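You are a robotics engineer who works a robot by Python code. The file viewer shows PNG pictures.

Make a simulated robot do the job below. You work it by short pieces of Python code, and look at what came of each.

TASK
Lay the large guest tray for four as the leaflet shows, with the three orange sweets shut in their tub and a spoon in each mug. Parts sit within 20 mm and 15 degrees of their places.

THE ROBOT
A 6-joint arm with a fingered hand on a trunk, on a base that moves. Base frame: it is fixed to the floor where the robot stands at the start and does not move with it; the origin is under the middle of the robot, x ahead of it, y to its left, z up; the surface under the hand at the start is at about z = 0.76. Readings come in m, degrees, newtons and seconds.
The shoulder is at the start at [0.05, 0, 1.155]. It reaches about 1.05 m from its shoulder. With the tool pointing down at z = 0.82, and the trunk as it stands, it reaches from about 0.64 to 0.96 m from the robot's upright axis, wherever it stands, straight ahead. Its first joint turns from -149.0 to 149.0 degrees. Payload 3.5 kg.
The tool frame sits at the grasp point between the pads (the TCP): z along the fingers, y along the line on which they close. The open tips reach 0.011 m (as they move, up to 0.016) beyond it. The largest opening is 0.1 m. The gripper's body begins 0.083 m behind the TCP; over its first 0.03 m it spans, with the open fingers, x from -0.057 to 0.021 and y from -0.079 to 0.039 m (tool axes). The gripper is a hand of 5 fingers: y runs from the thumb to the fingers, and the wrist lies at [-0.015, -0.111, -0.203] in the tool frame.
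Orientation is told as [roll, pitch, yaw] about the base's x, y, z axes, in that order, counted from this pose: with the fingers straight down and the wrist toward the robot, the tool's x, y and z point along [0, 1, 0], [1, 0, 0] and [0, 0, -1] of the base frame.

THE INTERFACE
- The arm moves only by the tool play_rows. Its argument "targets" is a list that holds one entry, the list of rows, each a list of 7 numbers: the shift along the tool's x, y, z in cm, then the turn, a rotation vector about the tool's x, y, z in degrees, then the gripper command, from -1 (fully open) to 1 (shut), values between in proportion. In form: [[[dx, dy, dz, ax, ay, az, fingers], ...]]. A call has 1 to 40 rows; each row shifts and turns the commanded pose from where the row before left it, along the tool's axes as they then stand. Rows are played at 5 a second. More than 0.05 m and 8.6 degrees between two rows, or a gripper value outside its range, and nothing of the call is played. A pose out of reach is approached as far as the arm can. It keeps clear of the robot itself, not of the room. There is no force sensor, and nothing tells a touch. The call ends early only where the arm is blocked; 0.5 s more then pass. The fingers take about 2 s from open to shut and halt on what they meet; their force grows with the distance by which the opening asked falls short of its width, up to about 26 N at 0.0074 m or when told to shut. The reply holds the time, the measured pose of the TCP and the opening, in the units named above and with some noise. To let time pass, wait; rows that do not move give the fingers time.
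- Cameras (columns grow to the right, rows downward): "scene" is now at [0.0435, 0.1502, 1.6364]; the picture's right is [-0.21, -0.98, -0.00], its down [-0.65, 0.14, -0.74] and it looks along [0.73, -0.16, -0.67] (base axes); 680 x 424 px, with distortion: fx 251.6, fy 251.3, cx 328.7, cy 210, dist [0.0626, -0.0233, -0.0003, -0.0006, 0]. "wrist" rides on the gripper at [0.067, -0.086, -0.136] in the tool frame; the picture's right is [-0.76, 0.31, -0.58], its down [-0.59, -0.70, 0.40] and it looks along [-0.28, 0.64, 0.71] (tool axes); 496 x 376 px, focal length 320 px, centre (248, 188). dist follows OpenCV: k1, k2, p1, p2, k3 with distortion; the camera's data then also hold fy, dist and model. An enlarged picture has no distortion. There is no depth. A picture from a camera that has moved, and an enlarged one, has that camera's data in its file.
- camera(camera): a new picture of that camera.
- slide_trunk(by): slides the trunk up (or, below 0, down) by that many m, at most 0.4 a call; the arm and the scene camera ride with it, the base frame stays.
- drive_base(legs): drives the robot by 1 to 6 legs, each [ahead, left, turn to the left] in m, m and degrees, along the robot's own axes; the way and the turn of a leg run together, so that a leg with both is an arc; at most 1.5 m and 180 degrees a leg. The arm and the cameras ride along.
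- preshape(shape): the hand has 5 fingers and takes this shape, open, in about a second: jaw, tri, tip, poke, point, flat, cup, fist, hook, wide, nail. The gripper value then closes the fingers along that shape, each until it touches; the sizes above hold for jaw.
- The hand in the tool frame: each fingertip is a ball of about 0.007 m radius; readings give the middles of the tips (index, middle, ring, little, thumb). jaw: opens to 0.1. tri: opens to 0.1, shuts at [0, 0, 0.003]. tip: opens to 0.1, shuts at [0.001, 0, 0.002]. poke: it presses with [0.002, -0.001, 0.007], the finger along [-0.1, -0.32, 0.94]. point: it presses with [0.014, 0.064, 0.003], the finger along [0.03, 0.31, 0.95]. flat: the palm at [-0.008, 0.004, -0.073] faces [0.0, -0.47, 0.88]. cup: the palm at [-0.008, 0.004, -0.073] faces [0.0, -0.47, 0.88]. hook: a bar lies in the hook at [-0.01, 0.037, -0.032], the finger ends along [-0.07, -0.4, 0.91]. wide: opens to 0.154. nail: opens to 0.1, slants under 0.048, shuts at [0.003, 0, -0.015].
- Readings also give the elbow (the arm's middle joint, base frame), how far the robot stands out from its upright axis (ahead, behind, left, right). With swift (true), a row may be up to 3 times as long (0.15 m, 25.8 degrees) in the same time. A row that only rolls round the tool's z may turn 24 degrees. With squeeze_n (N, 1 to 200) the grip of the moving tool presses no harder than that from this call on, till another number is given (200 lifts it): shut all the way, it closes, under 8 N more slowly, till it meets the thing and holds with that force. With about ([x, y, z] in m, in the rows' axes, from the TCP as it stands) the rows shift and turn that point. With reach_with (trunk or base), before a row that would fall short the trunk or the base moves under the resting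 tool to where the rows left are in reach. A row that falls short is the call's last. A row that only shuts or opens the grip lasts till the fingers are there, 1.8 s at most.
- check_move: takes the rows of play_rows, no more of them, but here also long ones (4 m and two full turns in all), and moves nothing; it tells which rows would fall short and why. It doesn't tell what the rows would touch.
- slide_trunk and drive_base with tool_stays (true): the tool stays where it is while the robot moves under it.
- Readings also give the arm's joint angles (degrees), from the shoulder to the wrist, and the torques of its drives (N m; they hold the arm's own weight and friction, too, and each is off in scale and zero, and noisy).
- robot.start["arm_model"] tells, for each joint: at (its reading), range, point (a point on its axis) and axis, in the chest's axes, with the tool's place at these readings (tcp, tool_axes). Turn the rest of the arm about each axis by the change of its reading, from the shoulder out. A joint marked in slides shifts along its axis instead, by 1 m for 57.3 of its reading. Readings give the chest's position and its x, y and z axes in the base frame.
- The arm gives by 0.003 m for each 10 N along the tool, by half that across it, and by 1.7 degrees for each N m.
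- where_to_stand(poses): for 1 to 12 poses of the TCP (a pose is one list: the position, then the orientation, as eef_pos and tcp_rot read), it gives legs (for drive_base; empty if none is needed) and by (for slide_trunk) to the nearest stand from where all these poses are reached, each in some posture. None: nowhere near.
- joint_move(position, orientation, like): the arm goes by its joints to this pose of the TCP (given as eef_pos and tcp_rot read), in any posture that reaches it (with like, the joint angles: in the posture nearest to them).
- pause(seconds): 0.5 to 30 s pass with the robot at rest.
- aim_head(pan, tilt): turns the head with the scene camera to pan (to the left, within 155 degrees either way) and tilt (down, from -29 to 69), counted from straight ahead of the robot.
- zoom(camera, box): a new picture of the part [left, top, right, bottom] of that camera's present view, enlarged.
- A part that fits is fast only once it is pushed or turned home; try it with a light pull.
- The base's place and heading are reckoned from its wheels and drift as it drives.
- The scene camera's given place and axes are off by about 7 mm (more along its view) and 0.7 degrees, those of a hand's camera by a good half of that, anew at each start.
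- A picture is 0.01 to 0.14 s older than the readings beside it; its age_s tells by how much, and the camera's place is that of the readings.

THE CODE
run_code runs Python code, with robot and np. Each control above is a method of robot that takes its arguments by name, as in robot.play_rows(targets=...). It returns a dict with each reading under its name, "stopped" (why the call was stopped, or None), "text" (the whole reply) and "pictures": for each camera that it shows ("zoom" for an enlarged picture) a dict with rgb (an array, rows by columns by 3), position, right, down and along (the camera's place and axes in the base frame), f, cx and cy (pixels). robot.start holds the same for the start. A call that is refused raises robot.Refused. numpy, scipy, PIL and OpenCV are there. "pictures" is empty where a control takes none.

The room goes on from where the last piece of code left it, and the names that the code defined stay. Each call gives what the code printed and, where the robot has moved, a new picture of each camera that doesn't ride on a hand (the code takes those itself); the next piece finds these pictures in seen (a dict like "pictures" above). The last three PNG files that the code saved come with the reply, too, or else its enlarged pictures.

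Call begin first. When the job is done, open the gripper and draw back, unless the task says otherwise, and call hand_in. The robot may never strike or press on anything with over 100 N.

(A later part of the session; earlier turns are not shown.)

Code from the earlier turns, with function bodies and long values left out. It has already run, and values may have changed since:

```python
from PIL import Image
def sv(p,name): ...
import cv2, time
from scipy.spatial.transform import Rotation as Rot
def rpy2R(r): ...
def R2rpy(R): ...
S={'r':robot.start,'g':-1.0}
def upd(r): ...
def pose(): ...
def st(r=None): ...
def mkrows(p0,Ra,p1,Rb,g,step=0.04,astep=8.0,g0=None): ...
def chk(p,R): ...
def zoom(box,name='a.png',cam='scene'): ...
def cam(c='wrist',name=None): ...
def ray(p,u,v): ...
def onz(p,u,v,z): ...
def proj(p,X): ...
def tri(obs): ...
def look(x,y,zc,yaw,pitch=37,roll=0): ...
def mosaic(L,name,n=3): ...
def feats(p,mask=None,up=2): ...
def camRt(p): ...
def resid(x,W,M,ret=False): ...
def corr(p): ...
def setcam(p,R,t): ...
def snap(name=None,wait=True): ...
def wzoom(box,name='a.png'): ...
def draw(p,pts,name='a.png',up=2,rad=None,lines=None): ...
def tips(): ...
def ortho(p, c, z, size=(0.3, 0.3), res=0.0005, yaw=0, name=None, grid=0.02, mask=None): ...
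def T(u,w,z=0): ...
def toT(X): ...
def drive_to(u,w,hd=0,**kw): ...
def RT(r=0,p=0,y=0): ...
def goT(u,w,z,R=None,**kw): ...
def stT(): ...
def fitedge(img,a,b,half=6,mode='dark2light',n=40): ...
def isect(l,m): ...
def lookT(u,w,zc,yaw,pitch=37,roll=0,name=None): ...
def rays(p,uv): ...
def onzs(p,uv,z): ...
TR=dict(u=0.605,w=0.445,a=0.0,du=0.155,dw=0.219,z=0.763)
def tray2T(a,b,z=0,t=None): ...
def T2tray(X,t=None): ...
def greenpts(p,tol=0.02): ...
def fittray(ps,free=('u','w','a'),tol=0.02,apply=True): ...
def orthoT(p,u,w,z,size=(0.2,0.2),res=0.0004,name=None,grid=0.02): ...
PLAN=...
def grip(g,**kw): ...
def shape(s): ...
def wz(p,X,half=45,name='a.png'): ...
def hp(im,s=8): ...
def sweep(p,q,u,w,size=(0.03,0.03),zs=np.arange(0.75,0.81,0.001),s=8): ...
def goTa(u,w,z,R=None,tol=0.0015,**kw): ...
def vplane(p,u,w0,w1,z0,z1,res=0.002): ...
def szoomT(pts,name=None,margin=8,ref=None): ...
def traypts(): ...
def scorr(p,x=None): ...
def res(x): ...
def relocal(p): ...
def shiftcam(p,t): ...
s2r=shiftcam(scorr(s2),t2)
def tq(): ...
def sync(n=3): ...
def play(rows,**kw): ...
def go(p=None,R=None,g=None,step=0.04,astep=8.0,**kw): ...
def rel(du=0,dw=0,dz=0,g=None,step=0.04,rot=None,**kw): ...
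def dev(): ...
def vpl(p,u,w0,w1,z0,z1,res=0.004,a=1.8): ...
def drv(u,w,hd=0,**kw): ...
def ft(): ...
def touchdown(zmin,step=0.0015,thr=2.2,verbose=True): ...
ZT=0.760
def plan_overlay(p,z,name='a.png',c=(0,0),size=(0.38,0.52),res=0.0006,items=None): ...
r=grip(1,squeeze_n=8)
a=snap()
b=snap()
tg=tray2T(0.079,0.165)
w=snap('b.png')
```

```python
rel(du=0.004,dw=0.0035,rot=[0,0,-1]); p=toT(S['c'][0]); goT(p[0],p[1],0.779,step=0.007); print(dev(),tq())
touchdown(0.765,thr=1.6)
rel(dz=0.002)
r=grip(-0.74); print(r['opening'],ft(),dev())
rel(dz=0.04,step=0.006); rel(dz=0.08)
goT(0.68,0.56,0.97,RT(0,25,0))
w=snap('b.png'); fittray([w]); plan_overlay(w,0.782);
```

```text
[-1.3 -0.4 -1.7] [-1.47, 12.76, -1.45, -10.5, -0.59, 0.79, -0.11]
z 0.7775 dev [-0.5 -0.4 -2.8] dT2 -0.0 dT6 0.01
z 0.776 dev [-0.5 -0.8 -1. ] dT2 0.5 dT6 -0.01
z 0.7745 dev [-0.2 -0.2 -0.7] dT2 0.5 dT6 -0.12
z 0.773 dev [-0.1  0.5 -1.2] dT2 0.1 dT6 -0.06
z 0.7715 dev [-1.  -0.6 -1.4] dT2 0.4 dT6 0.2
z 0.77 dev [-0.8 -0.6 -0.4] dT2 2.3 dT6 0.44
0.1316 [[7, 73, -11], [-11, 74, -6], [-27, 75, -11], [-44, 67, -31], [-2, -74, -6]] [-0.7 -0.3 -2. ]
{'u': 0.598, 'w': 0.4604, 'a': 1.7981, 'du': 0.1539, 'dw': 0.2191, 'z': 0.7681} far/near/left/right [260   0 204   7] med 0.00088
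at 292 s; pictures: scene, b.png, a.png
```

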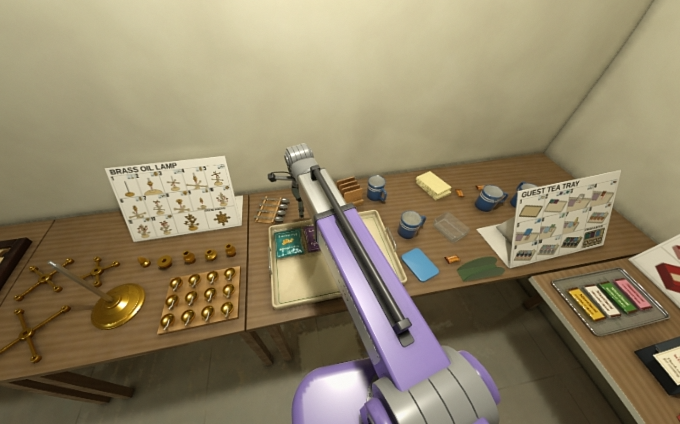

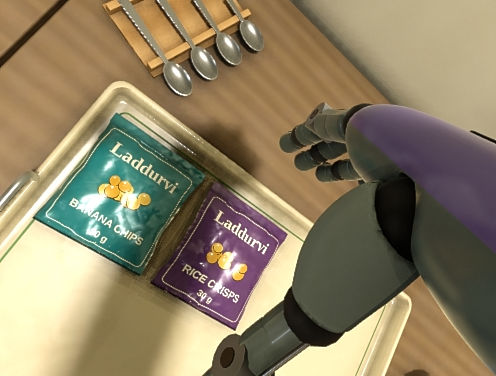

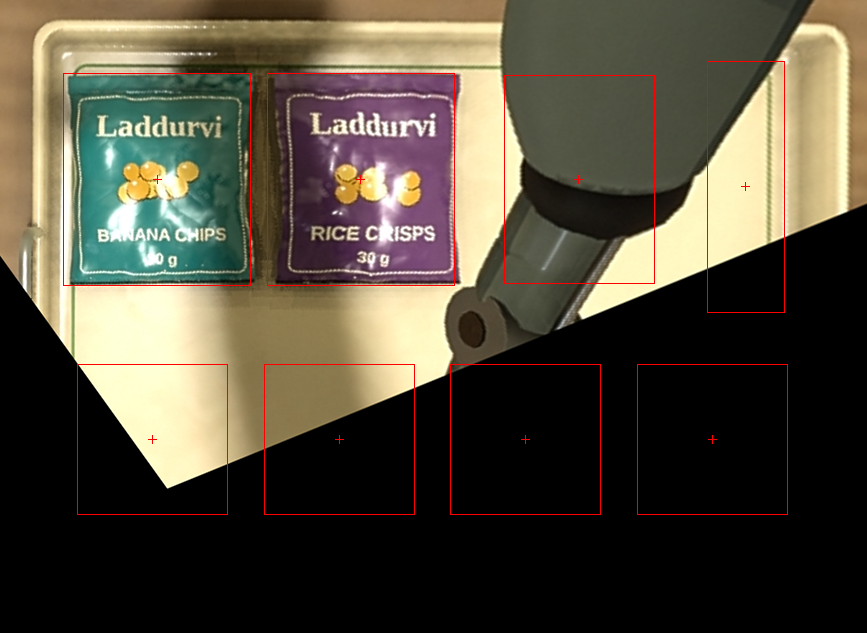

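```python
TR.update(u=0.5976,w=0.4588,a=1.5)
goT(0.68,0.30,1.0,RT(0,25,0)); shape('jaw'); sync(2)
C1=[]
for a in [(0.60,0.03,1.12,-30,30),(0.58,-0.06,1.12,-10,37),(0.50,0.03,1.12,-50,45)]:
    C1.append(lookT(*a)); stT()
mosaic(C1,'a.png')
mosaic([orthoT(q,0.64,-0.06,0.80,(0.2,0.2)) for q in C1],'b.png')
```

```text
T [ 0.5689 -0.0313  0.9597] rpy [  0.3  29.7 -30.1] open 0.0992 J [43.5, 93.2, 0.0, 10.3, 1.8, -86.2, -13.2] stop None t 299.7
T [ 0.5541 -0.1255  0.9598] rpy [  0.1  37.1 -10.4] open 0.0992 J [48.0, 92.6, 0.0, 15.1, 0.0, -92.7, -37.6] stop None t 301.2
T [0.4227 0.0134 0.9633] rpy [ -0.1  45.  -50.3] open 0.0992 J [51.0, 93.1, 0.0, 5.8, -0.1, -101.1, -0.7] stop None t 303.5
at 303 s; pictures: scene, a.png, b.png
```

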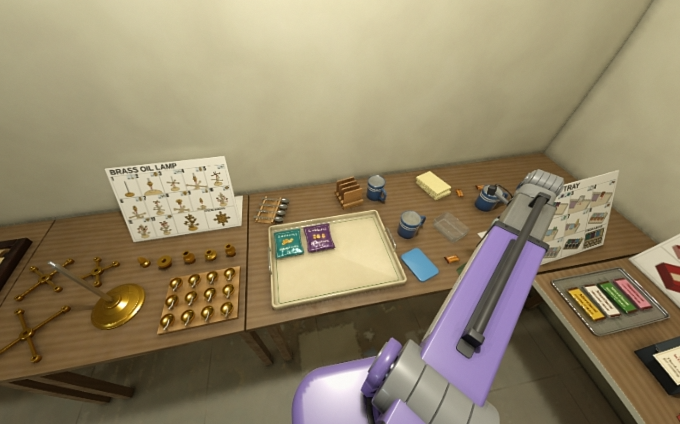

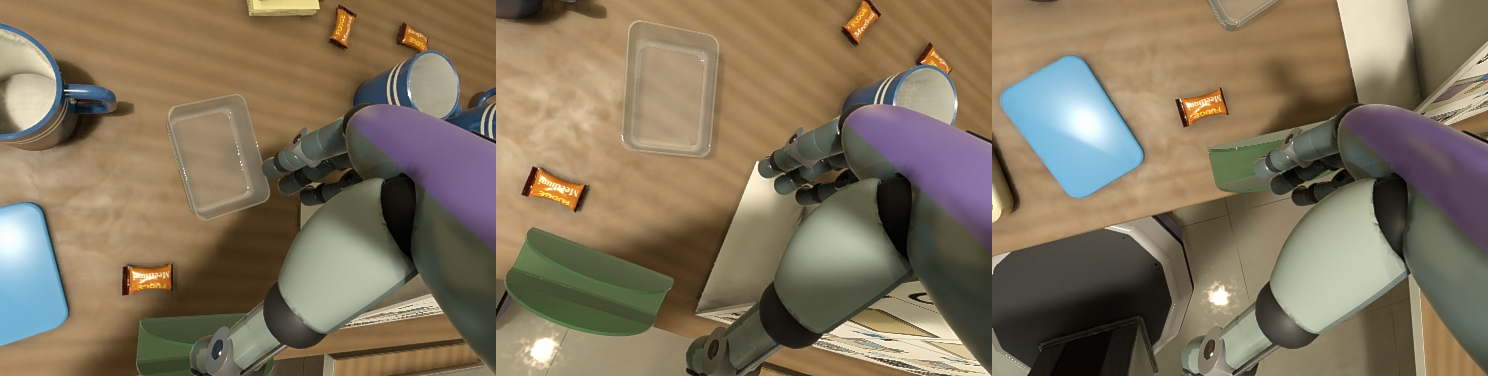

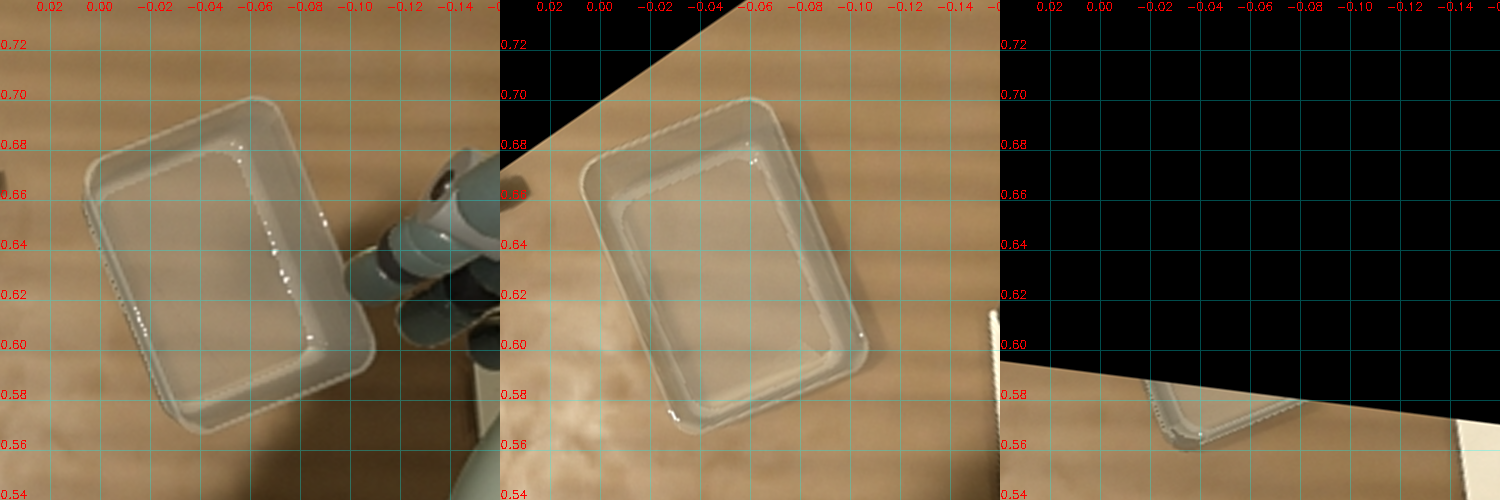

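```python
goT(0.55,0.15,1.0,RT(0,25,-30)); goT(0.68,0.55,1.0,RT(0,10,0))
zz=scorr(szoomT([(0.38,-0.05,0.76),(0.95,-0.1,0.76),(0.45,-0.65,0.76),(0.6,-0.6,1.04)],'b.png'))
mosaic([orthoT(q,0.6,-0.35,ZT,(0.5,0.6),0.001,grid=0.05) for q in (s2r,zz)],'a.png',2)
```

```text
at 308 s; pictures: scene, b.png, a.png
```

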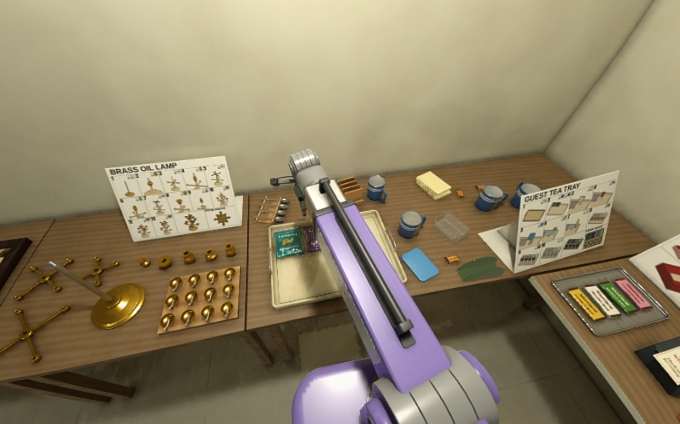

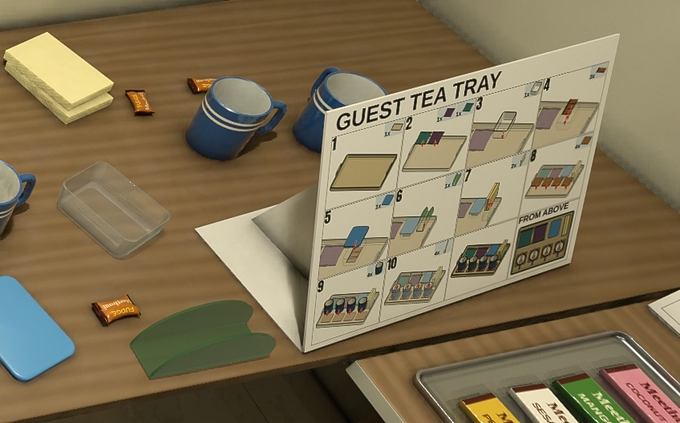

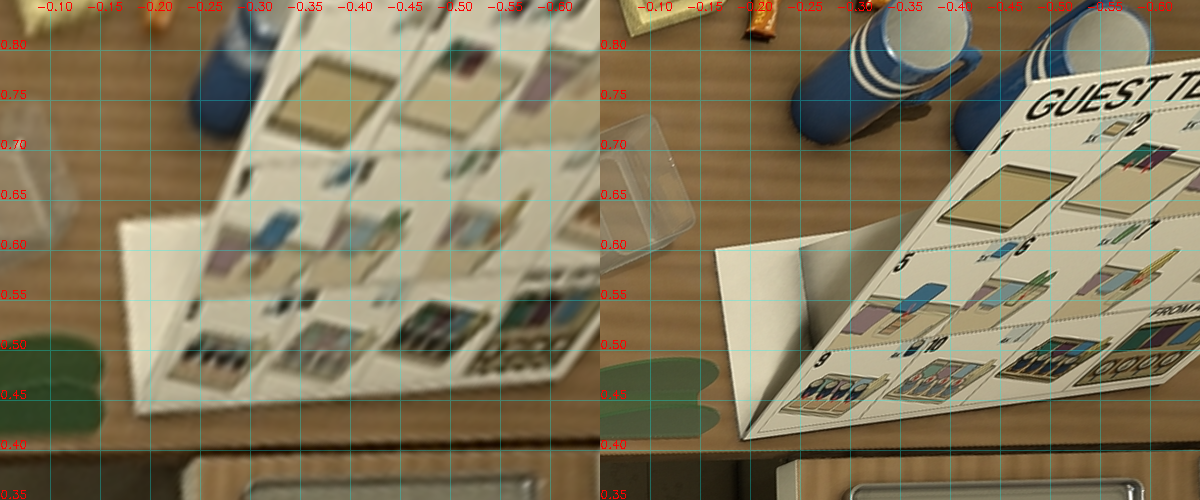

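```python
bl=toT(onz(zz,304,351,ZT));br=toT(onz(zz,571,264,ZT));print(bl,br)
e=(br-bl)/np.linalg.norm(br-bl)
def onplane(p,u,v,X0,n):
    o,d=ray(p,u,v);o=toT(o);d=toT(d);return o+d*((X0-o)@n)/(d@n)
tl=onplane(zz,325,110,bl,e);tr_=onplane(zz,618,35,br,e);print(tl,tr_)
LEAF=dict(bl=bl,br=br,tl=tl)
OFF=np.zeros(3)  # frame drift: (du,dw,da) about the tray, taken from TR
TR0=dict(TR)
def now2ref(X):
    q=T2tray(X);c,s=np.cos(np.radians(TR0['a'])),np.sin(np.radians(TR0['a']))
    return np.c_[TR0['u']+c*q[:,0]-s*q[:,1],TR0['w']+s*q[:,0]+c*q[:,1],X[:,2]]
def ref2now(u,w,z=0):
    q=T2tray(np.array([u,w]),TR0);return tray2T(q[0],q[1],z)
HS=[(x,y,z,0.012) for x in(-0.046,-0.017,0.012) for y in(-0.056,0.0,0.055) for z in(-0.001,-0.04,-0.08)]
HS=[h for h in HS if not(h[1]<=0 and h[0]<-0.02 and h[2]>-0.05)]
HS+=[(-0.018,-0.02,-0.10,0.045),(-0.01,-0.05,-0.10,0.035),(-0.015,-0.06,-0.135,0.045),(-0.015,-0.085,-0.17,0.045),(-0.015,-0.111,-0.203,0.06),(0.067,-0.086,-0.136,0.022),(0.04,-0.086,-0.15,0.02)]
HS=np.array(HS)
def body(p,R,base=None):
    P=p+HS[:,:3]@R.T;rad=HS[:,3]
    b=base or S['r']['robot x, y, heading'];h=np.radians(b[2])
    sh=np.array([b[0]+0.05*np.cos(h),b[1]+0.05*np.sin(h),S['r']['chest position'][2]])
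    wr=p+R@[-0.015,-0.111,-0.203];L=np.linalg.norm(wr-sh);ts=np.arange(0.05,L-0.05,0.03)
    return toT(np.vstack([P,wr+(sh-wr)/L*ts[:,None]])),np.r_[rad,np.where(ts<0.2,0.06,0.08)]
def clearance(p,R,base=None):
    P,rad=body(p,R,base);P=now2ref(P)
    a=LEAF['br']-LEAF['bl'];b=LEAF['tl']-LEAF['bl'];d=P-LEAF['bl']
    s=np.clip(d@a/(a@a),0,1);t=np.clip(d@b/(b@b),0,1)
    dl=np.linalg.norm(d-s[:,None]*a-t[:,None]*b,axis=1)-rad
    dw=1.031-(P[:,1]-0.47)*0.03-P[:,0]-rad
    return round(float(dl.min()),3),round(float(dw.min()),3)
print(clearance(T(0.5541,-0.1255,0.9598),RT(0,37,-10)),clearance(T(0.4227,0.0134,0.9633),RT(0,45,-50)))
_play=play
def play(rows,margin=0.015,**kw):
    p,R=S['c'];p=p.copy()
    for q in rows:
        p=p+R@np.array(q[:3])/100;R=R@Rot.from_rotvec(q[3:6],degrees=True).as_matrix()
        c=clearance(p,R)
        if c[0]<margin or c[1]<min(margin,0.005): raise RuntimeError('too close %s at %s'%(c,toT(p)))
    return _play(rows,**kw)
for yaw in (-68,112,22): print(yaw,clearance(T(0.634,-0.05,0.785),RT(0,0,yaw)),clearance(T(0.634,-0.05,0.90),RT(0,0,yaw)))
for uv in [(95,101),(255,97),(272,202),(200,220)]: pass
print(toT(tri([(C1[0],238,95),(C1[1],713-496,35)])[0]),toT(tri([(C1[0],197,219),(C1[1],625-496,150)])[0]))
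```

```text
[ 0.4121 -0.194   0.76  ] [ 0.4643 -0.6118  0.76  ]
[ 0.5656 -0.1748  1.0194] [ 0.6171 -0.5927  1.0193]
(0.005, 0.39) (0.11, 0.525)
-68 (0.122, 0.358) (0.071, 0.358)
112 (0.045, 0.3) (0.024, 0.3)
22 (0.012, 0.333) (0.047, 0.333)
[ 0.6971 -0.0597  0.8113] [ 0.5653 -0.0358  0.7864]
at 308 s; pictures: none, as the robot has not moved
```

```python
goT(0.66,0.25,0.98,RT(0,0,-30)); goT(0.634,0.0,0.95,RT(0,0,-68)); goT(0.634,-0.048,0.87,step=0.02)
w=snap('b.png'); orthoT(w,0.64,-0.06,0.80,(0.2,0.2),name='a.png'); stT()
```

```text
T [ 0.6318 -0.0504  0.873 ] rpy [  0.1   0.2 -68.3] open 0.0992 J [36.2, 82.5, 0.0, 7.5, -23.7, -52.6, 41.7] stop None t 315.3
at 315 s; pictures: scene, b.png, a.png
```

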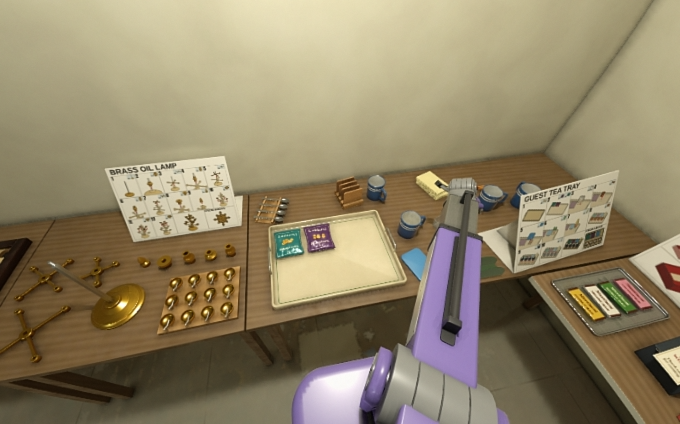

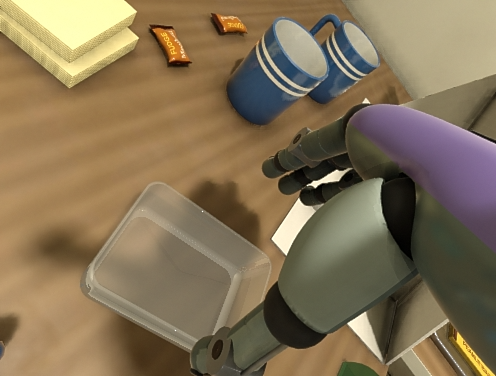

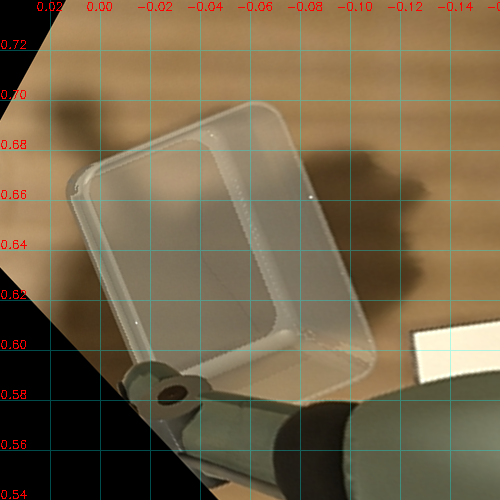

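```python
sync(3)
goT(0.637,-0.048,0.83,RT(0,0,-68),step=0.015); goT(0.637,-0.048,0.783,step=0.008); print(dev(),tq())
r=grip(1,squeeze_n=6); a=snap(); print(S['r']['opening'],ft(),dev())
rel(dz=0.025,step=0.005); b=snap(); print(S['r']['opening'],ft())
mosaic([a,b],'a.png',2)
```

```text
[ 1.5  0.1 -3.3] [-2.28, 14.76, -1.27, -9.06, -0.68, 0.63, -0.12]
0.0862 [[5, 52, 1], [-12, 43, 4], [-28, 44, 0], [-43, 49, -18], [1, -50, 3]] [ 0.3  1.5 -2.7]
0.0867 [[6, 51, 1], [-11, 42, 3], [-29, 43, 0], [-43, 54, -21], [1, -50, 3]]
at 323 s; pictures: scene, a.png
```

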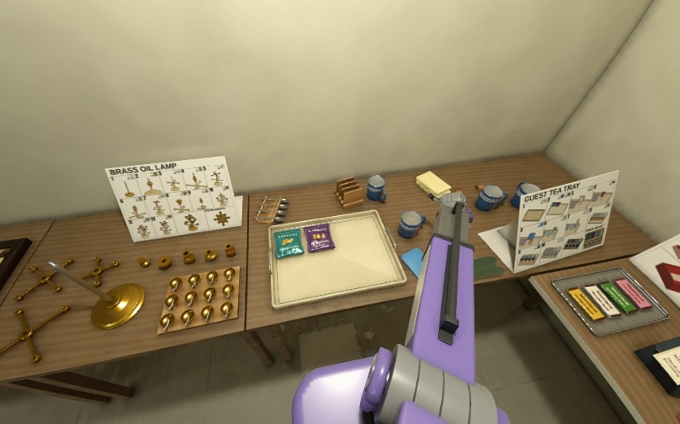

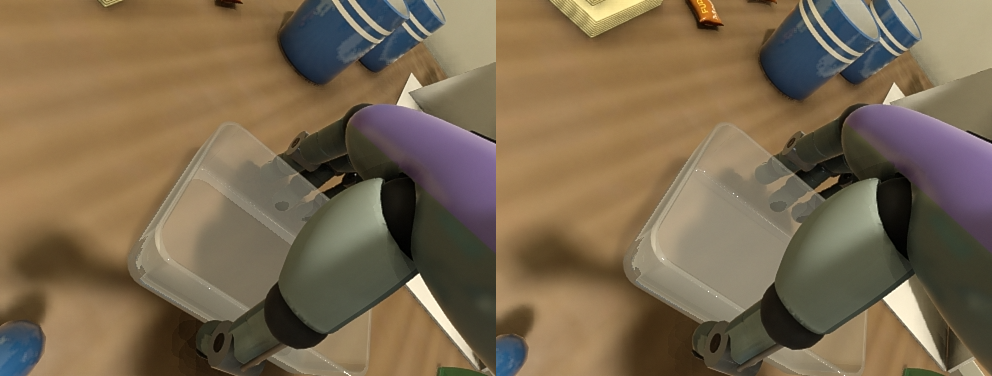

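```python
rel(dz=0.105,step=0.015); 
tg=tray2T(*PLAN['tub']); print(tg)
goT(0.66,0.25,0.915,RT(0,0,-80),step=0.025); goT(tg[0]+0.005,tg[1],0.87,RT(0,0,-88.5),step=0.02); goT(tg[0]+0.005,tg[1],0.82,step=0.015); stT(); print(ft(),dev())
w=snap('b.png'); fittray([w],apply=False)
plan_overlay(w,pose()[0][2]+0.020,c=PLAN['tub'],size=(0.2,0.2),res=0.0004,items=['tub']);
```

```text
[0.6823 0.374  0.    ]
T [0.6875 0.375  0.8179] rpy [  0.   -0.2 -88.2] open 0.0849 J [-7.8, 77.1, 0.0, 7.0, -37.2, -83.3, 102.7] stop None t 331.3
[[6, 53, 2], [-11, 42, 3], [-29, 43, 0], [-43, 54, -21], [0, -51, 3]] [ 0.1  1.  -2.1]
{'u': 0.5963, 'w': 0.4607, 'a': 1.8153, 'du': 0.1539, 'dw': 0.2191, 'z': 0.7681} far/near/left/right [1401  105    0  187] med 0.00065
at 332 s; pictures: scene, b.png, a.png
```

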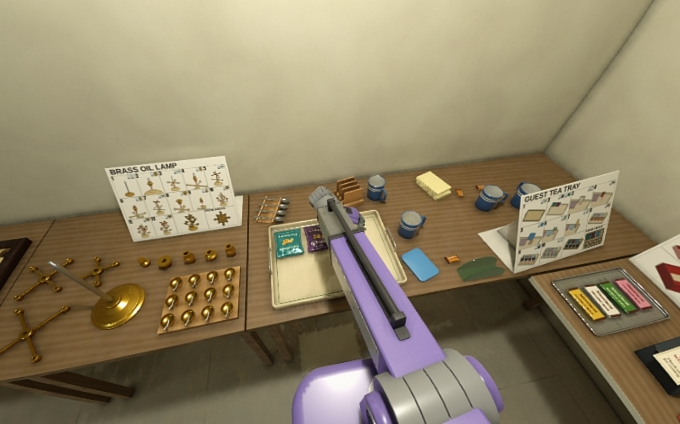

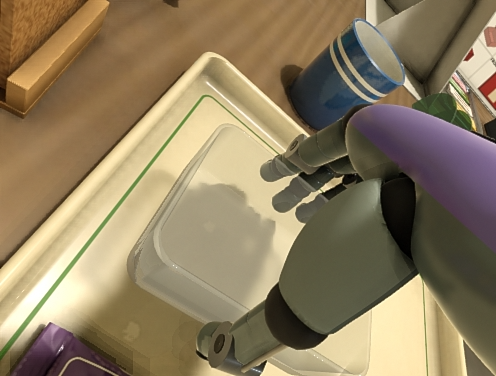

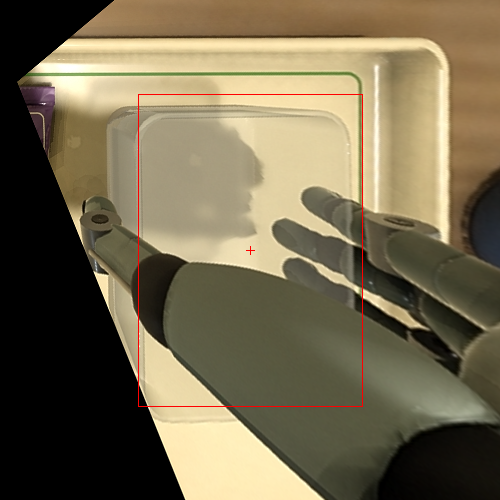

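```python
rel(du=0.001,dw=-0.002); p=toT(S['c'][0]); goT(p[0],p[1],0.796,step=0.007)
touchdown(0.784,thr=1.5); rel(dz=0.001)
r=grip(-1); print(r['opening'],ft())
rel(dz=0.05,step=0.01); rel(dz=0.08)
sync(2)
D=[lookT(0.64,0.40,1.10,-30,35),lookT(0.66,0.33,1.10,-10,35)]
fittray(D)
mosaic([plan_overlay(q,0.808,None,c=PLAN['tub'],size=(0.2,0.2),res=0.0004,items=['tub']) for q in D],'a.png',2)
```

```text
z 0.7945 dev [ 0.4 -0.4 -2.5] dT2 0.0 dT6 -0.12
z 0.793 dev [-0.5  0.4 -2.5] dT2 0.1 dT6 0.07
z 0.7915 dev [ 1.2 -0.3 -2.1] dT2 0.1 dT6 -0.03
z 0.79 dev [ 0.6  0.6 -2.7] dT2 0.1 dT6 -0.05
z 0.7885 dev [-0.3  0.1 -2.5] dT2 1.1 dT6 -0.04
z 0.787 dev [-0.7 -0.1 -1.4] dT2 2.9 dT6 0.09
0.0997 [[6, 55, 0], [-11, 58, 4], [-28, 57, 1], [-43, 54, -21], [0, -59, 4]]
{'u': 0.5977, 'w': 0.4596, 'a': 1.6957, 'du': 0.1539, 'dw': 0.2191, 'z': 0.7681} far/near/left/right [1293  759    0  652] med 0.00069
at 347 s; pictures: scene, a.png
```

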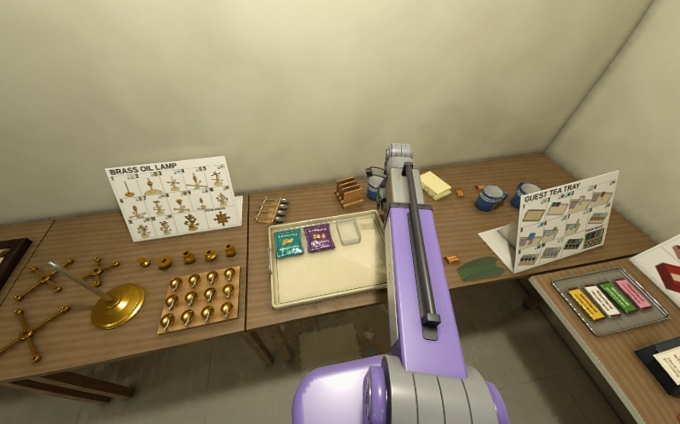

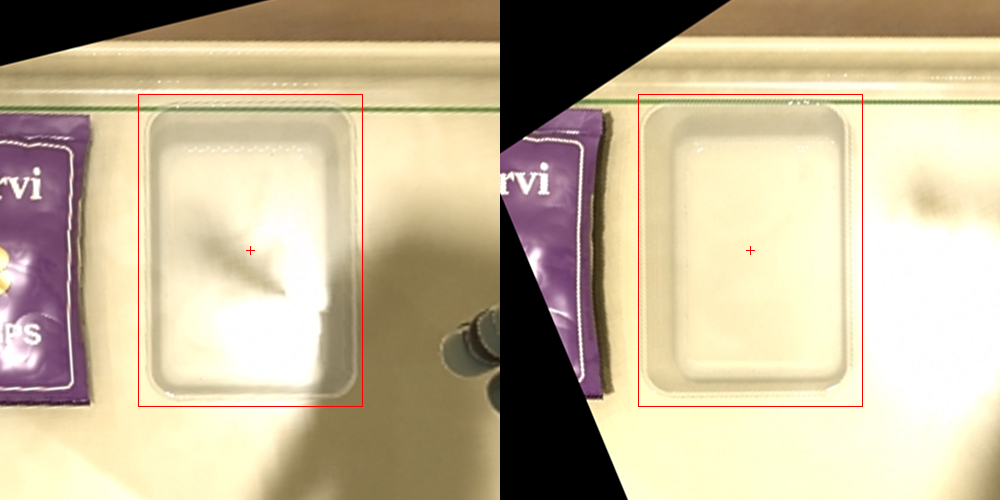

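```python
TR.update(u=0.5976,w=0.459,a=1.55)
goT(0.56,0.15,0.97,RT(0,25,-20))
E=[lookT(0.47,0.06,1.08,-15,33)]; stT()
ez=wz(E[0],T(0.50,0.01,0.77),45,'c.png')
E.append(lookT(0.44,-0.02,1.10,10,35)); stT()
mosaic(E,'b.png',2)
mosaic([orthoT(q,0.48,0.04,0.767,(0.24,0.36),0.0005) for q in E],'a.png',2)
```

```text
T [ 0.447  -0.0051  0.9207] rpy [  0.2  32.6 -15.2] open 0.0989 J [49.2, 89.7, 0.0, 5.0, 2.5, -86.2, -33.8] stop None t 351.0
T [ 0.4423 -0.0877  0.941 ] rpy [ 0.1 34.9  9.6] open 0.0989 J [52.8, 91.5, 0.0, 8.7, 1.9, -90.5, -62.2] stop None t 352.9
at 353 s; pictures: scene, c.png, b.png, a.png
```

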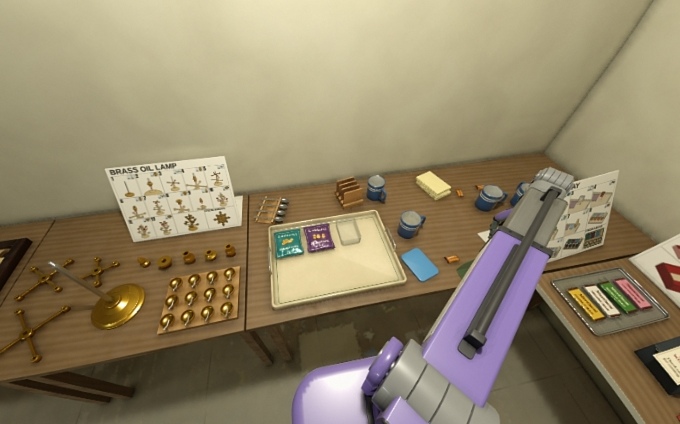

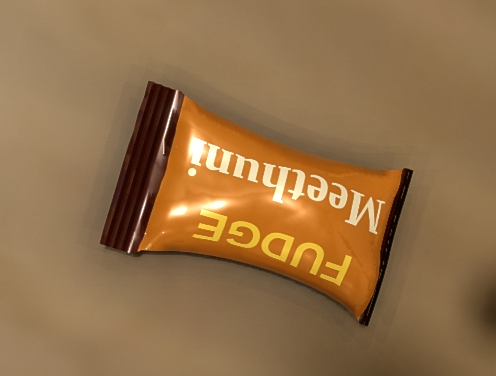

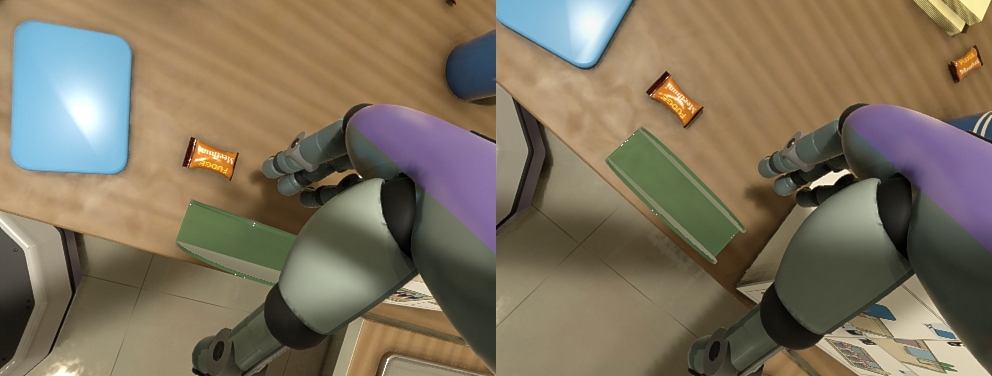

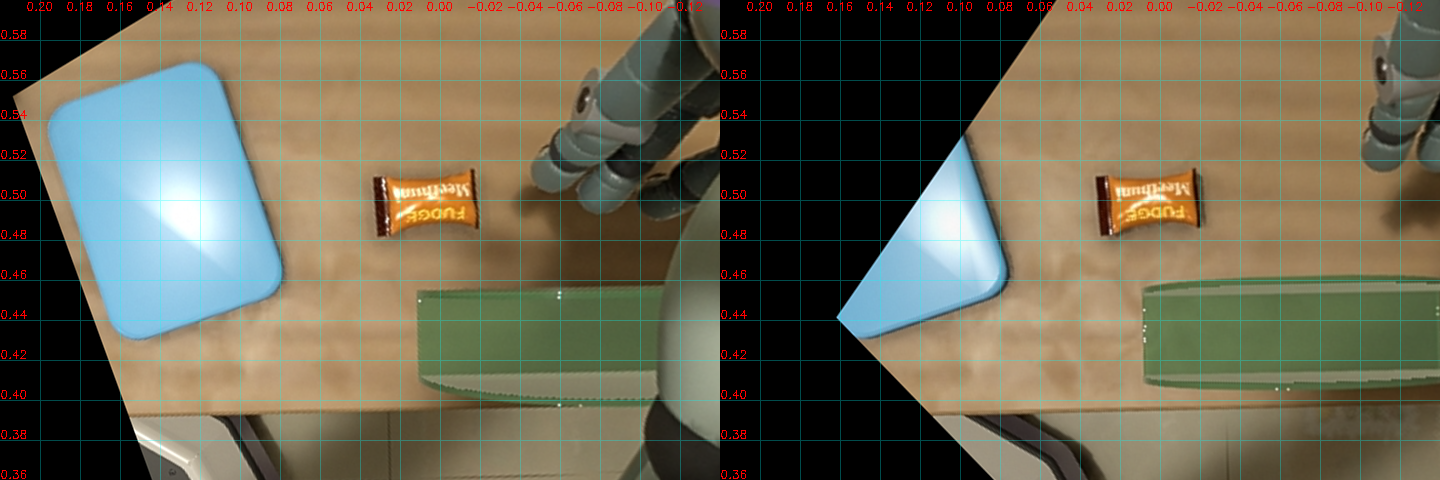

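```python
goT(0.50,0.10,1.0,RT(0,30,0)); goT(0.70,0.45,1.10,RT(0,10,0))
sc=scorr(cam('scene')); o=sc['position']
P=T(0.68,0.62,1.15); xa=(o-P)/np.linalg.norm(o-P)
za=T(0.3,1.0,-0.1); za-=xa*(za@xa); za/=np.linalg.norm(za); Rh=np.stack([xa,np.cross(za,xa),za],1)
chk(P,Rh); go(P,Rh); stT()
def handview(name=None):
    upd(robot.pause(seconds=0.5)); p,R=pose()
    q=scorr(szoomT([toT(p+R@[0,y,z]) for y in(-0.13,0.09) for z in(-0.2,0.03)],margin=2))
    yy,zz=np.meshgrid(np.arange(-0.13,0.09,0.0005),np.arange(-0.2,0.03,0.0005))
    X=p+yy[...,None]*R[:,1]+zz[...,None]*R[:,2];uv=proj(q,X.reshape(-1,3)).reshape(*yy.shape,2).astype(np.float32)
    im=cv2.remap(q['rgb'],uv[...,0],uv[...,1],cv2.INTER_CUBIC).copy();ov=im.copy()
    for y in np.arange(-0.12,0.09,0.02):
        j=int(round((y+0.13)/0.0005));cv2.line(ov,(j,0),(j,999),(0,255,255),1);cv2.putText(im,'%d'%round(y*1000),(j-12,10),0,0.38,(255,0,0),1)
    for z in np.arange(-0.18,0.03,0.02):
        j=int(round((z+0.2)/0.0005));cv2.line(ov,(0,j),(999,j),(0,255,255),1);cv2.putText(im,'%d'%round(z*1000),(0,j-2),0,0.38,(255,0,0),1)
    return cv2.addWeighted(im,0.7,ov,0.3,0)
ims=[]
for sh,g in [('jaw',-1),('jaw',0.6),('tip',0.6),('nail',0.2),('nail',0.55),('poke',-1)]:
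    if S['r']['shape']!=sh: shape(sh)
    if g>-1: grip(g,squeeze_n=200)
    ims.append(handview())
mosaic(ims,'a.png')
```

```text
every row is in reach
fingertips at the last pose, as now bent (base frame): [[0.864, 0.37, 1.198], [0.879, 0.371, 1.189], [0.891, 0.365, 1.178], [0.894, 0.344, 1.163], [0.805, 0.405, 1.107]]
T [0.6816 0.6201 1.1524] rpy [102.5 -50.5 -10.6] open 0.0989 J [-2.8, 76.8, 0.0, 4.0, 133.2, -73.6, -70.5] stop None t 361.9
at 377 s; pictures: scene, a.png
```

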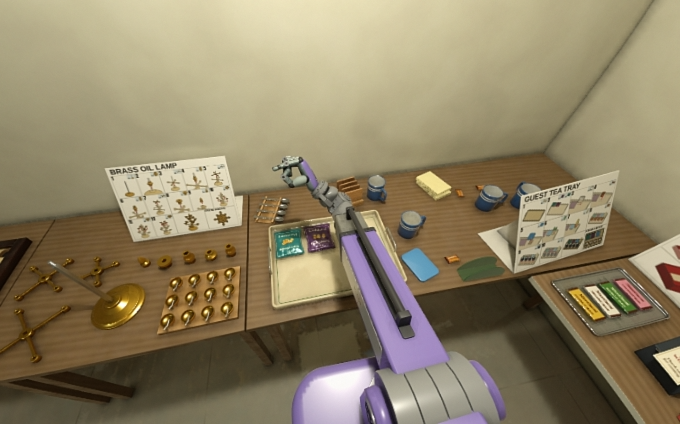

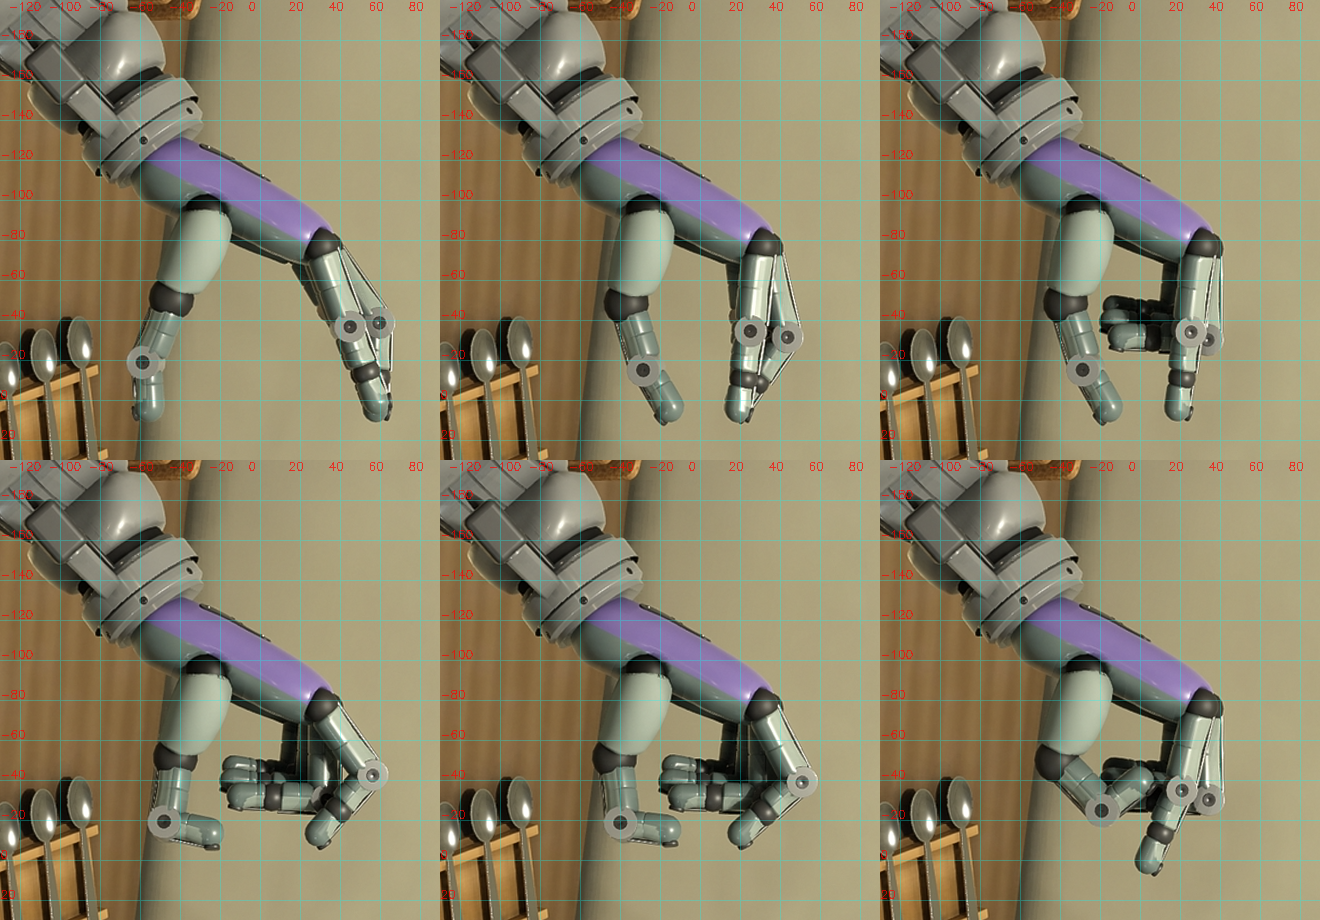

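```python
goT(0.68,0.45,1.10,RT(0,0,0)); shape('tip'); sync(2); grip(0.26)
goT(0.52,0.08,0.95,RT(0,0,-6)); goT(0.502,0.005,0.86,step=0.025); goT(0.502,0.005,0.835,step=0.015); stT(); print(ft(),dev())
w=snap('b.png'); orthoT(w,0.49,0.0,0.769,(0.14,0.14),0.0003,name='a.png',grid=0.01);
```

```text
STOPPED None err 0.1265
time: 378.0
eef_pos: [0.8237, 0.3374, 1.1378]
tcp_rot: [65.2, -38.4, -12.4]
opening: 0.0
shape: poke
fingertips: [[0.0025, 0.0026, 0.0001], [-0.009, -0.0108, -0.0315], [-0.0235, -0.0169, -0.0404], [-0.0348, -0.016, -0.0474], [0.0057, -0.0027, -0.0398]]
joint angles: [4.5, 86.5, 0.0, 0.2, 99.8, -57.1
Traceback (most recent call last):
  File "code14", line 5, in goT
    def goT(u,w,z,R=None,**kw): return go(T(u,w,z),R,**kw)
                                       ~~^^^^^^^^^^^^^^^^^
  File "code33", line 28, in go
    return play(mkrows(p0,Ra,p,R,S['g'] if g is None else g,step,astep),**kw)
  File "code48", line 39, in play
    return _play(rows,**kw)
  File "code33", line 21, in play
    raise RuntimeError('stopped')
RuntimeError: stopped
at 378 s; pictures: scene
```

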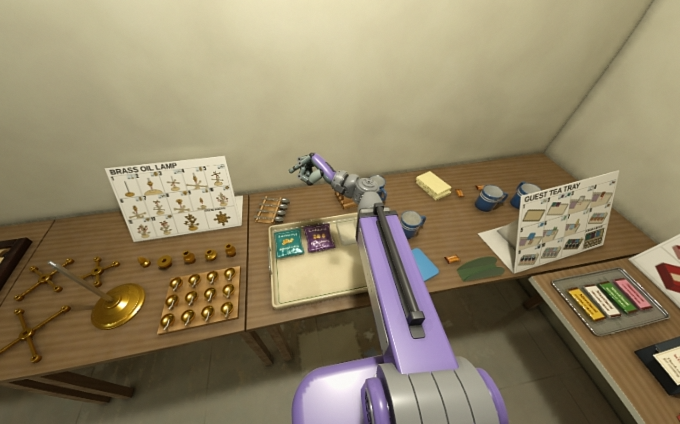

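```python
AX=np.array([0,0.602,0.798])
def reach(p,R,base=None,zc=None):
    b=base or S['r']['robot x, y, heading'];h=np.radians(b[2])
    sh=np.array([b[0]+0.0494*np.cos(h),b[1]+0.0494*np.sin(h),zc or S['r']['chest position'][2]])
    v=p+R@[-0.015,-0.111,-0.203]-sh;L=np.linalg.norm(v)
    return round(float(L),3),round(float(np.degrees(np.arccos(v@(R@AX)/L))),1)
print(reach(*pose()),S['r']['joint angles'])
def play(rows,margin=0.015,**kw):
    p,R=S['c'];p=p.copy();L0=reach(p,R)[0]
    for q in rows:
        p=p+R@np.array(q[:3])/100;R=R@Rot.from_rotvec(q[3:6],degrees=True).as_matrix()
        c=clearance(p,R);L,a=reach(p,R)
        if c[0]<margin or c[1]<min(margin,0.005): raise RuntimeError('too close %s at %s'%(c,toT(p)))
        if L<min(0.487,L0-0.001) or L>max(0.812,L0+0.001) or a>114.5: raise RuntimeError('reach %s %s at %s'%(L,a,toT(p)))
    return _play(rows,**kw)
sync(2)
goT(0.75,0.47,1.10,RT(0,0,0)); shape('tip'); sync(2); grip(0.26)
goT(0.66,0.20,1.02,RT(0,0,-6));goT(0.52,0.04,0.95,RT(0,0,-6)); goT(0.502,0.005,0.86,step=0.025); goT(0.502,0.005,0.835,step=0.015); stT(); print(ft(),dev())
w=snap('b.png'); orthoT(w,0.49,0.0,0.769,(0.14,0.14),0.0003,name='a.png',grid=0.01);
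```

```text
(0.485, 57.0) [4.5, 86.5, 0.0, 0.2, 99.8, -57.1, -52.6]
Traceback (most recent call last):
  File "code56", line 17, in <module>
    goT(0.75,0.47,1.10,RT(0,0,0)); shape('tip'); sync(2); grip(0.26)
    ~~~^^^^^^^^^^^^^^^^^^^^^^^^^^
  File "code14", line 5, in goT
    def goT(u,w,z,R=None,**kw): return go(T(u,w,z),R,**kw)
                                       ~~^^^^^^^^^^^^^^^^^
  File "code33", line 28, in go
    return play(mkrows(p0,Ra,p,R,S['g'] if g is None else g,step,astep),**kw)
  File "code56", line 14, in play
    if L<min(0.487,L0-0.001) or L>max(0.812,L0+0.001) or a>114.5: raise RuntimeError('reach %s %s at %s'%(L,a,toT(p)))
                                                                  ^^^^^^^^^^^^^^^^^^^^^^^^^^^^^^^^^^^^^^^^^^^^^^^^^^^^
RuntimeError: reach 0.482 54.2 at [0.6898 0.5608 1.1339]
at 379 s; pictures: scene
```

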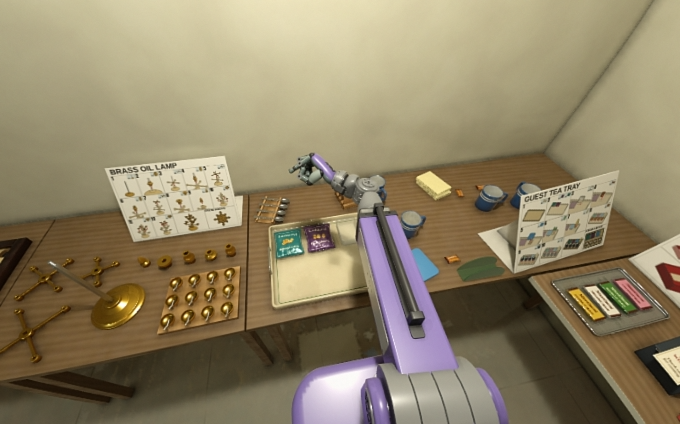

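```python
rel(du=0.07)
goT(0.77,0.47,1.10,RT(0,0,0)); shape('tip'); sync(2); grip(0.26)
goT(0.68,0.20,1.02,RT(0,0,-6));goT(0.53,0.02,0.95,RT(0,0,-6)); goT(0.502,0.005,0.86,step=0.025); goT(0.502,0.005,0.835,step=0.015); stT(); print(ft(),dev())
w=snap('b.png'); orthoT(w,0.49,0.0,0.769,(0.14,0.14),0.0003,name='a.png',grid=0.01);
```

```text
T [0.5035 0.0053 0.8344] rpy [-0.2 -0.3 -5.9] open 0.0357 J [53.1, 76.9, 0.0, 2.1, 33.0, -54.2, -61.3] stop None t 392.9
[[0, 24, 4], [-9, -11, -32], [-24, -17, -40], [-34, -16, -48], [0, -27, 3]] [ 1.5  0.3 -0.6]
at 393 s; pictures: scene, b.png, a.png
```

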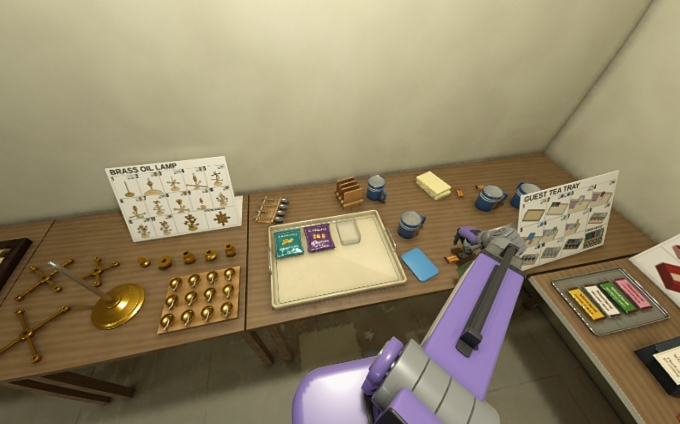

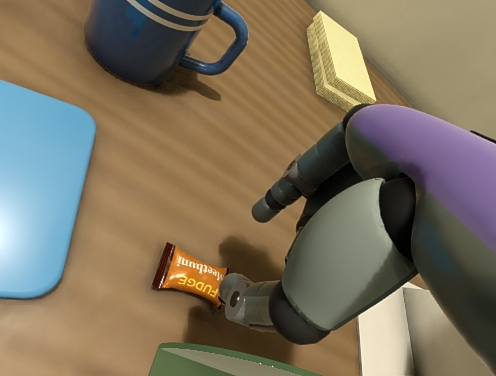

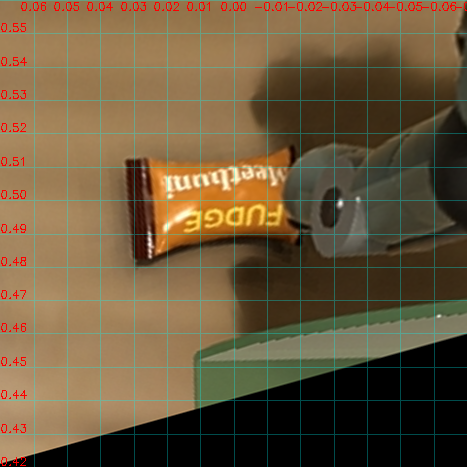

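```python
goT(0.501,0.004,0.78,step=0.01); print(dev())
touchdown(0.768,thr=1.3)
rel(dz=0.001)
r=grip(1,squeeze_n=4); a=snap(); print(S['r']['opening'],ft(),dev())
rel(dz=0.025,step=0.005); b=snap(); print(S['r']['opening'],ft())
mosaic([a,b],'a.png',2)
```

```text
[ 1.7 -0.4 -1.7]
z 0.7785 dev [ 1.9 -0.7 -0.5] dT2 0.5 dT6 -0.02
z 0.777 dev [ 2.3 -0.4 -1.6] dT2 0.3 dT6 -0.04
z 0.7755 dev [ 1.  -0.8 -0.8] dT2 -0.1 dT6 -0.04
z 0.774 dev [ 0.7 -0.4 -1.3] dT2 0.2 dT6 0.0
z 0.7725 dev [ 1.  -1.6 -0.8] dT2 1.5 dT6 0.05
0.0279 [[0, 19, 4], [-8, -16, -42], [-23, -19, -49], [-32, -19, -57], [0, -22, 2]] [ 0.9 -0.7 -1. ]
0.0089 [[0, 19, 4], [-9, -11, -32], [-24, -16, -41], [-33, -16, -48], [2, -8, 4]]
at 402 s; pictures: scene, a.png
```

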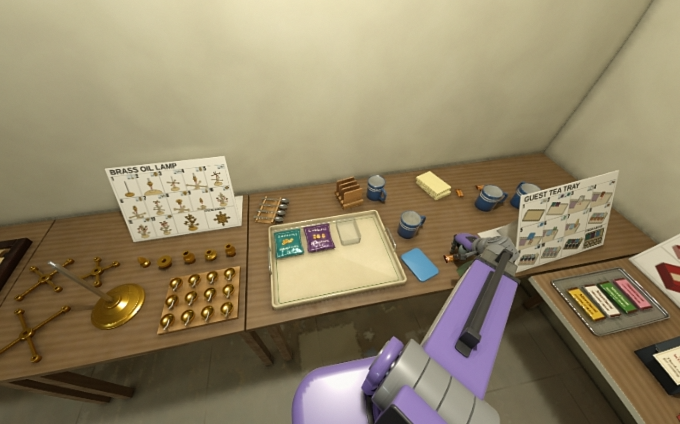

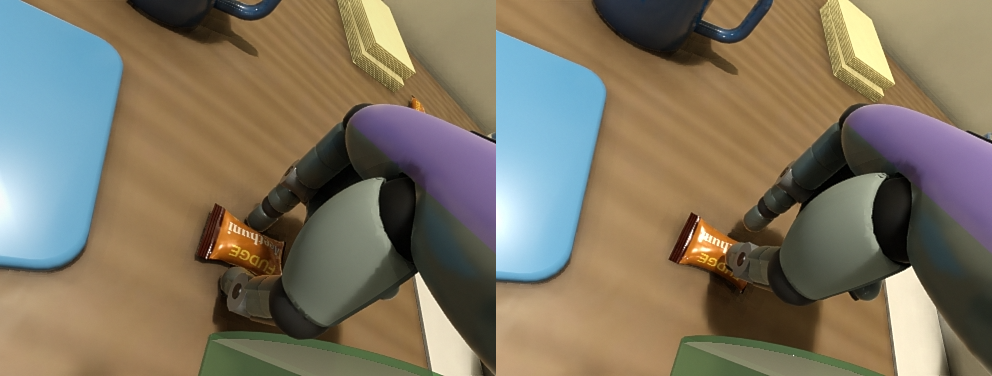

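```python
grip(0.2,squeeze_n=200); rel(dz=0.03)
w=snap(); a=orthoT(w,0.51,0.0,0.769,(0.14,0.14),0.0003,grid=0.01)
Image.fromarray(a).save('a.png'); print(ft())
```

```text
[[-1, 28, 4], [-7, -13, -32], [-24, -16, -41], [-33, -16, -48], [0, -29, 3]]
at 405 s; pictures: scene, a.png
```

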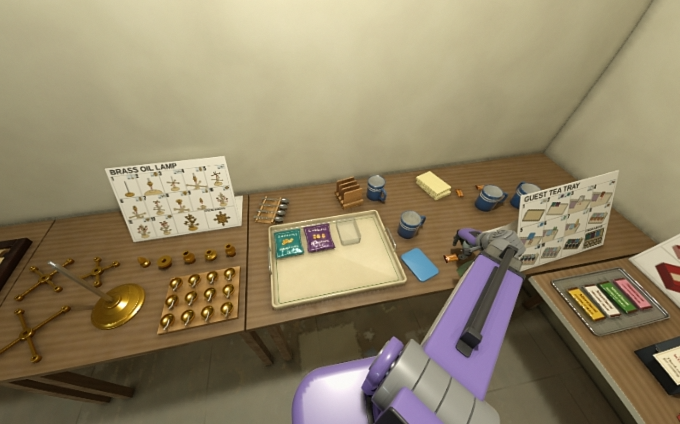

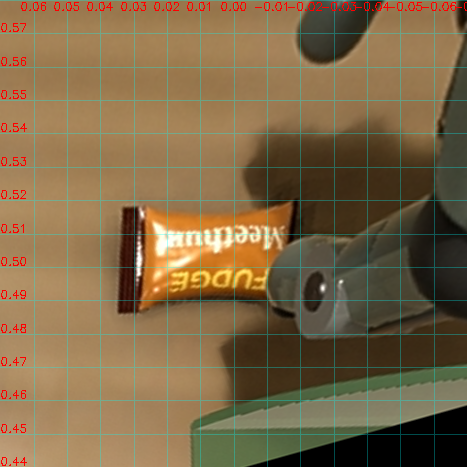

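```python
grip(0.26); goT(0.505,0.006,0.778,RT(0,-3,-2),step=0.01)
touchdown(0.767,thr=1.8)
r=grip(1,squeeze_n=3); print(S['r']['opening'],ft(),dev())
rel(du=0.05,step=0.008); a=snap(); print(S['r']['opening'],ft(),dev())
rel(dz=0.015,step=0.003); b=snap(); print(S['r']['opening'],ft())
mosaic([a,b],'a.png',2)
```

```text
z 0.7765 dev [ 0.  -0.  -0.4] dT2 0.5 dT6 -0.19
z 0.775 dev [0.2 1.7 0.4] dT2 0.1 dT6 -0.08
z 0.7735 dev [ 1.1  0.6 -0.4] dT2 1.3 dT6 -0.01
z 0.772 dev [1.4 0.5 0.9] dT2 1.9 dT6 0.02
0.0252 [[1, 13, 3], [-8, -14, -36], [-23, -17, -44], [-33, -16, -51], [0, -21, 3]] [1.4 0.4 0.6]
0.0252 [[1, 13, 3], [-8, -14, -40], [-24, -17, -49], [-32, -17, -56], [0, -21, 3]] [ 0.8 -0.2  0.6]
0.0108 [[1, 10, 2], [-8, -14, -40], [-24, -17, -49], [-32, -17, -56], [0, -14, 2]]
at 415 s; pictures: scene, a.png
```

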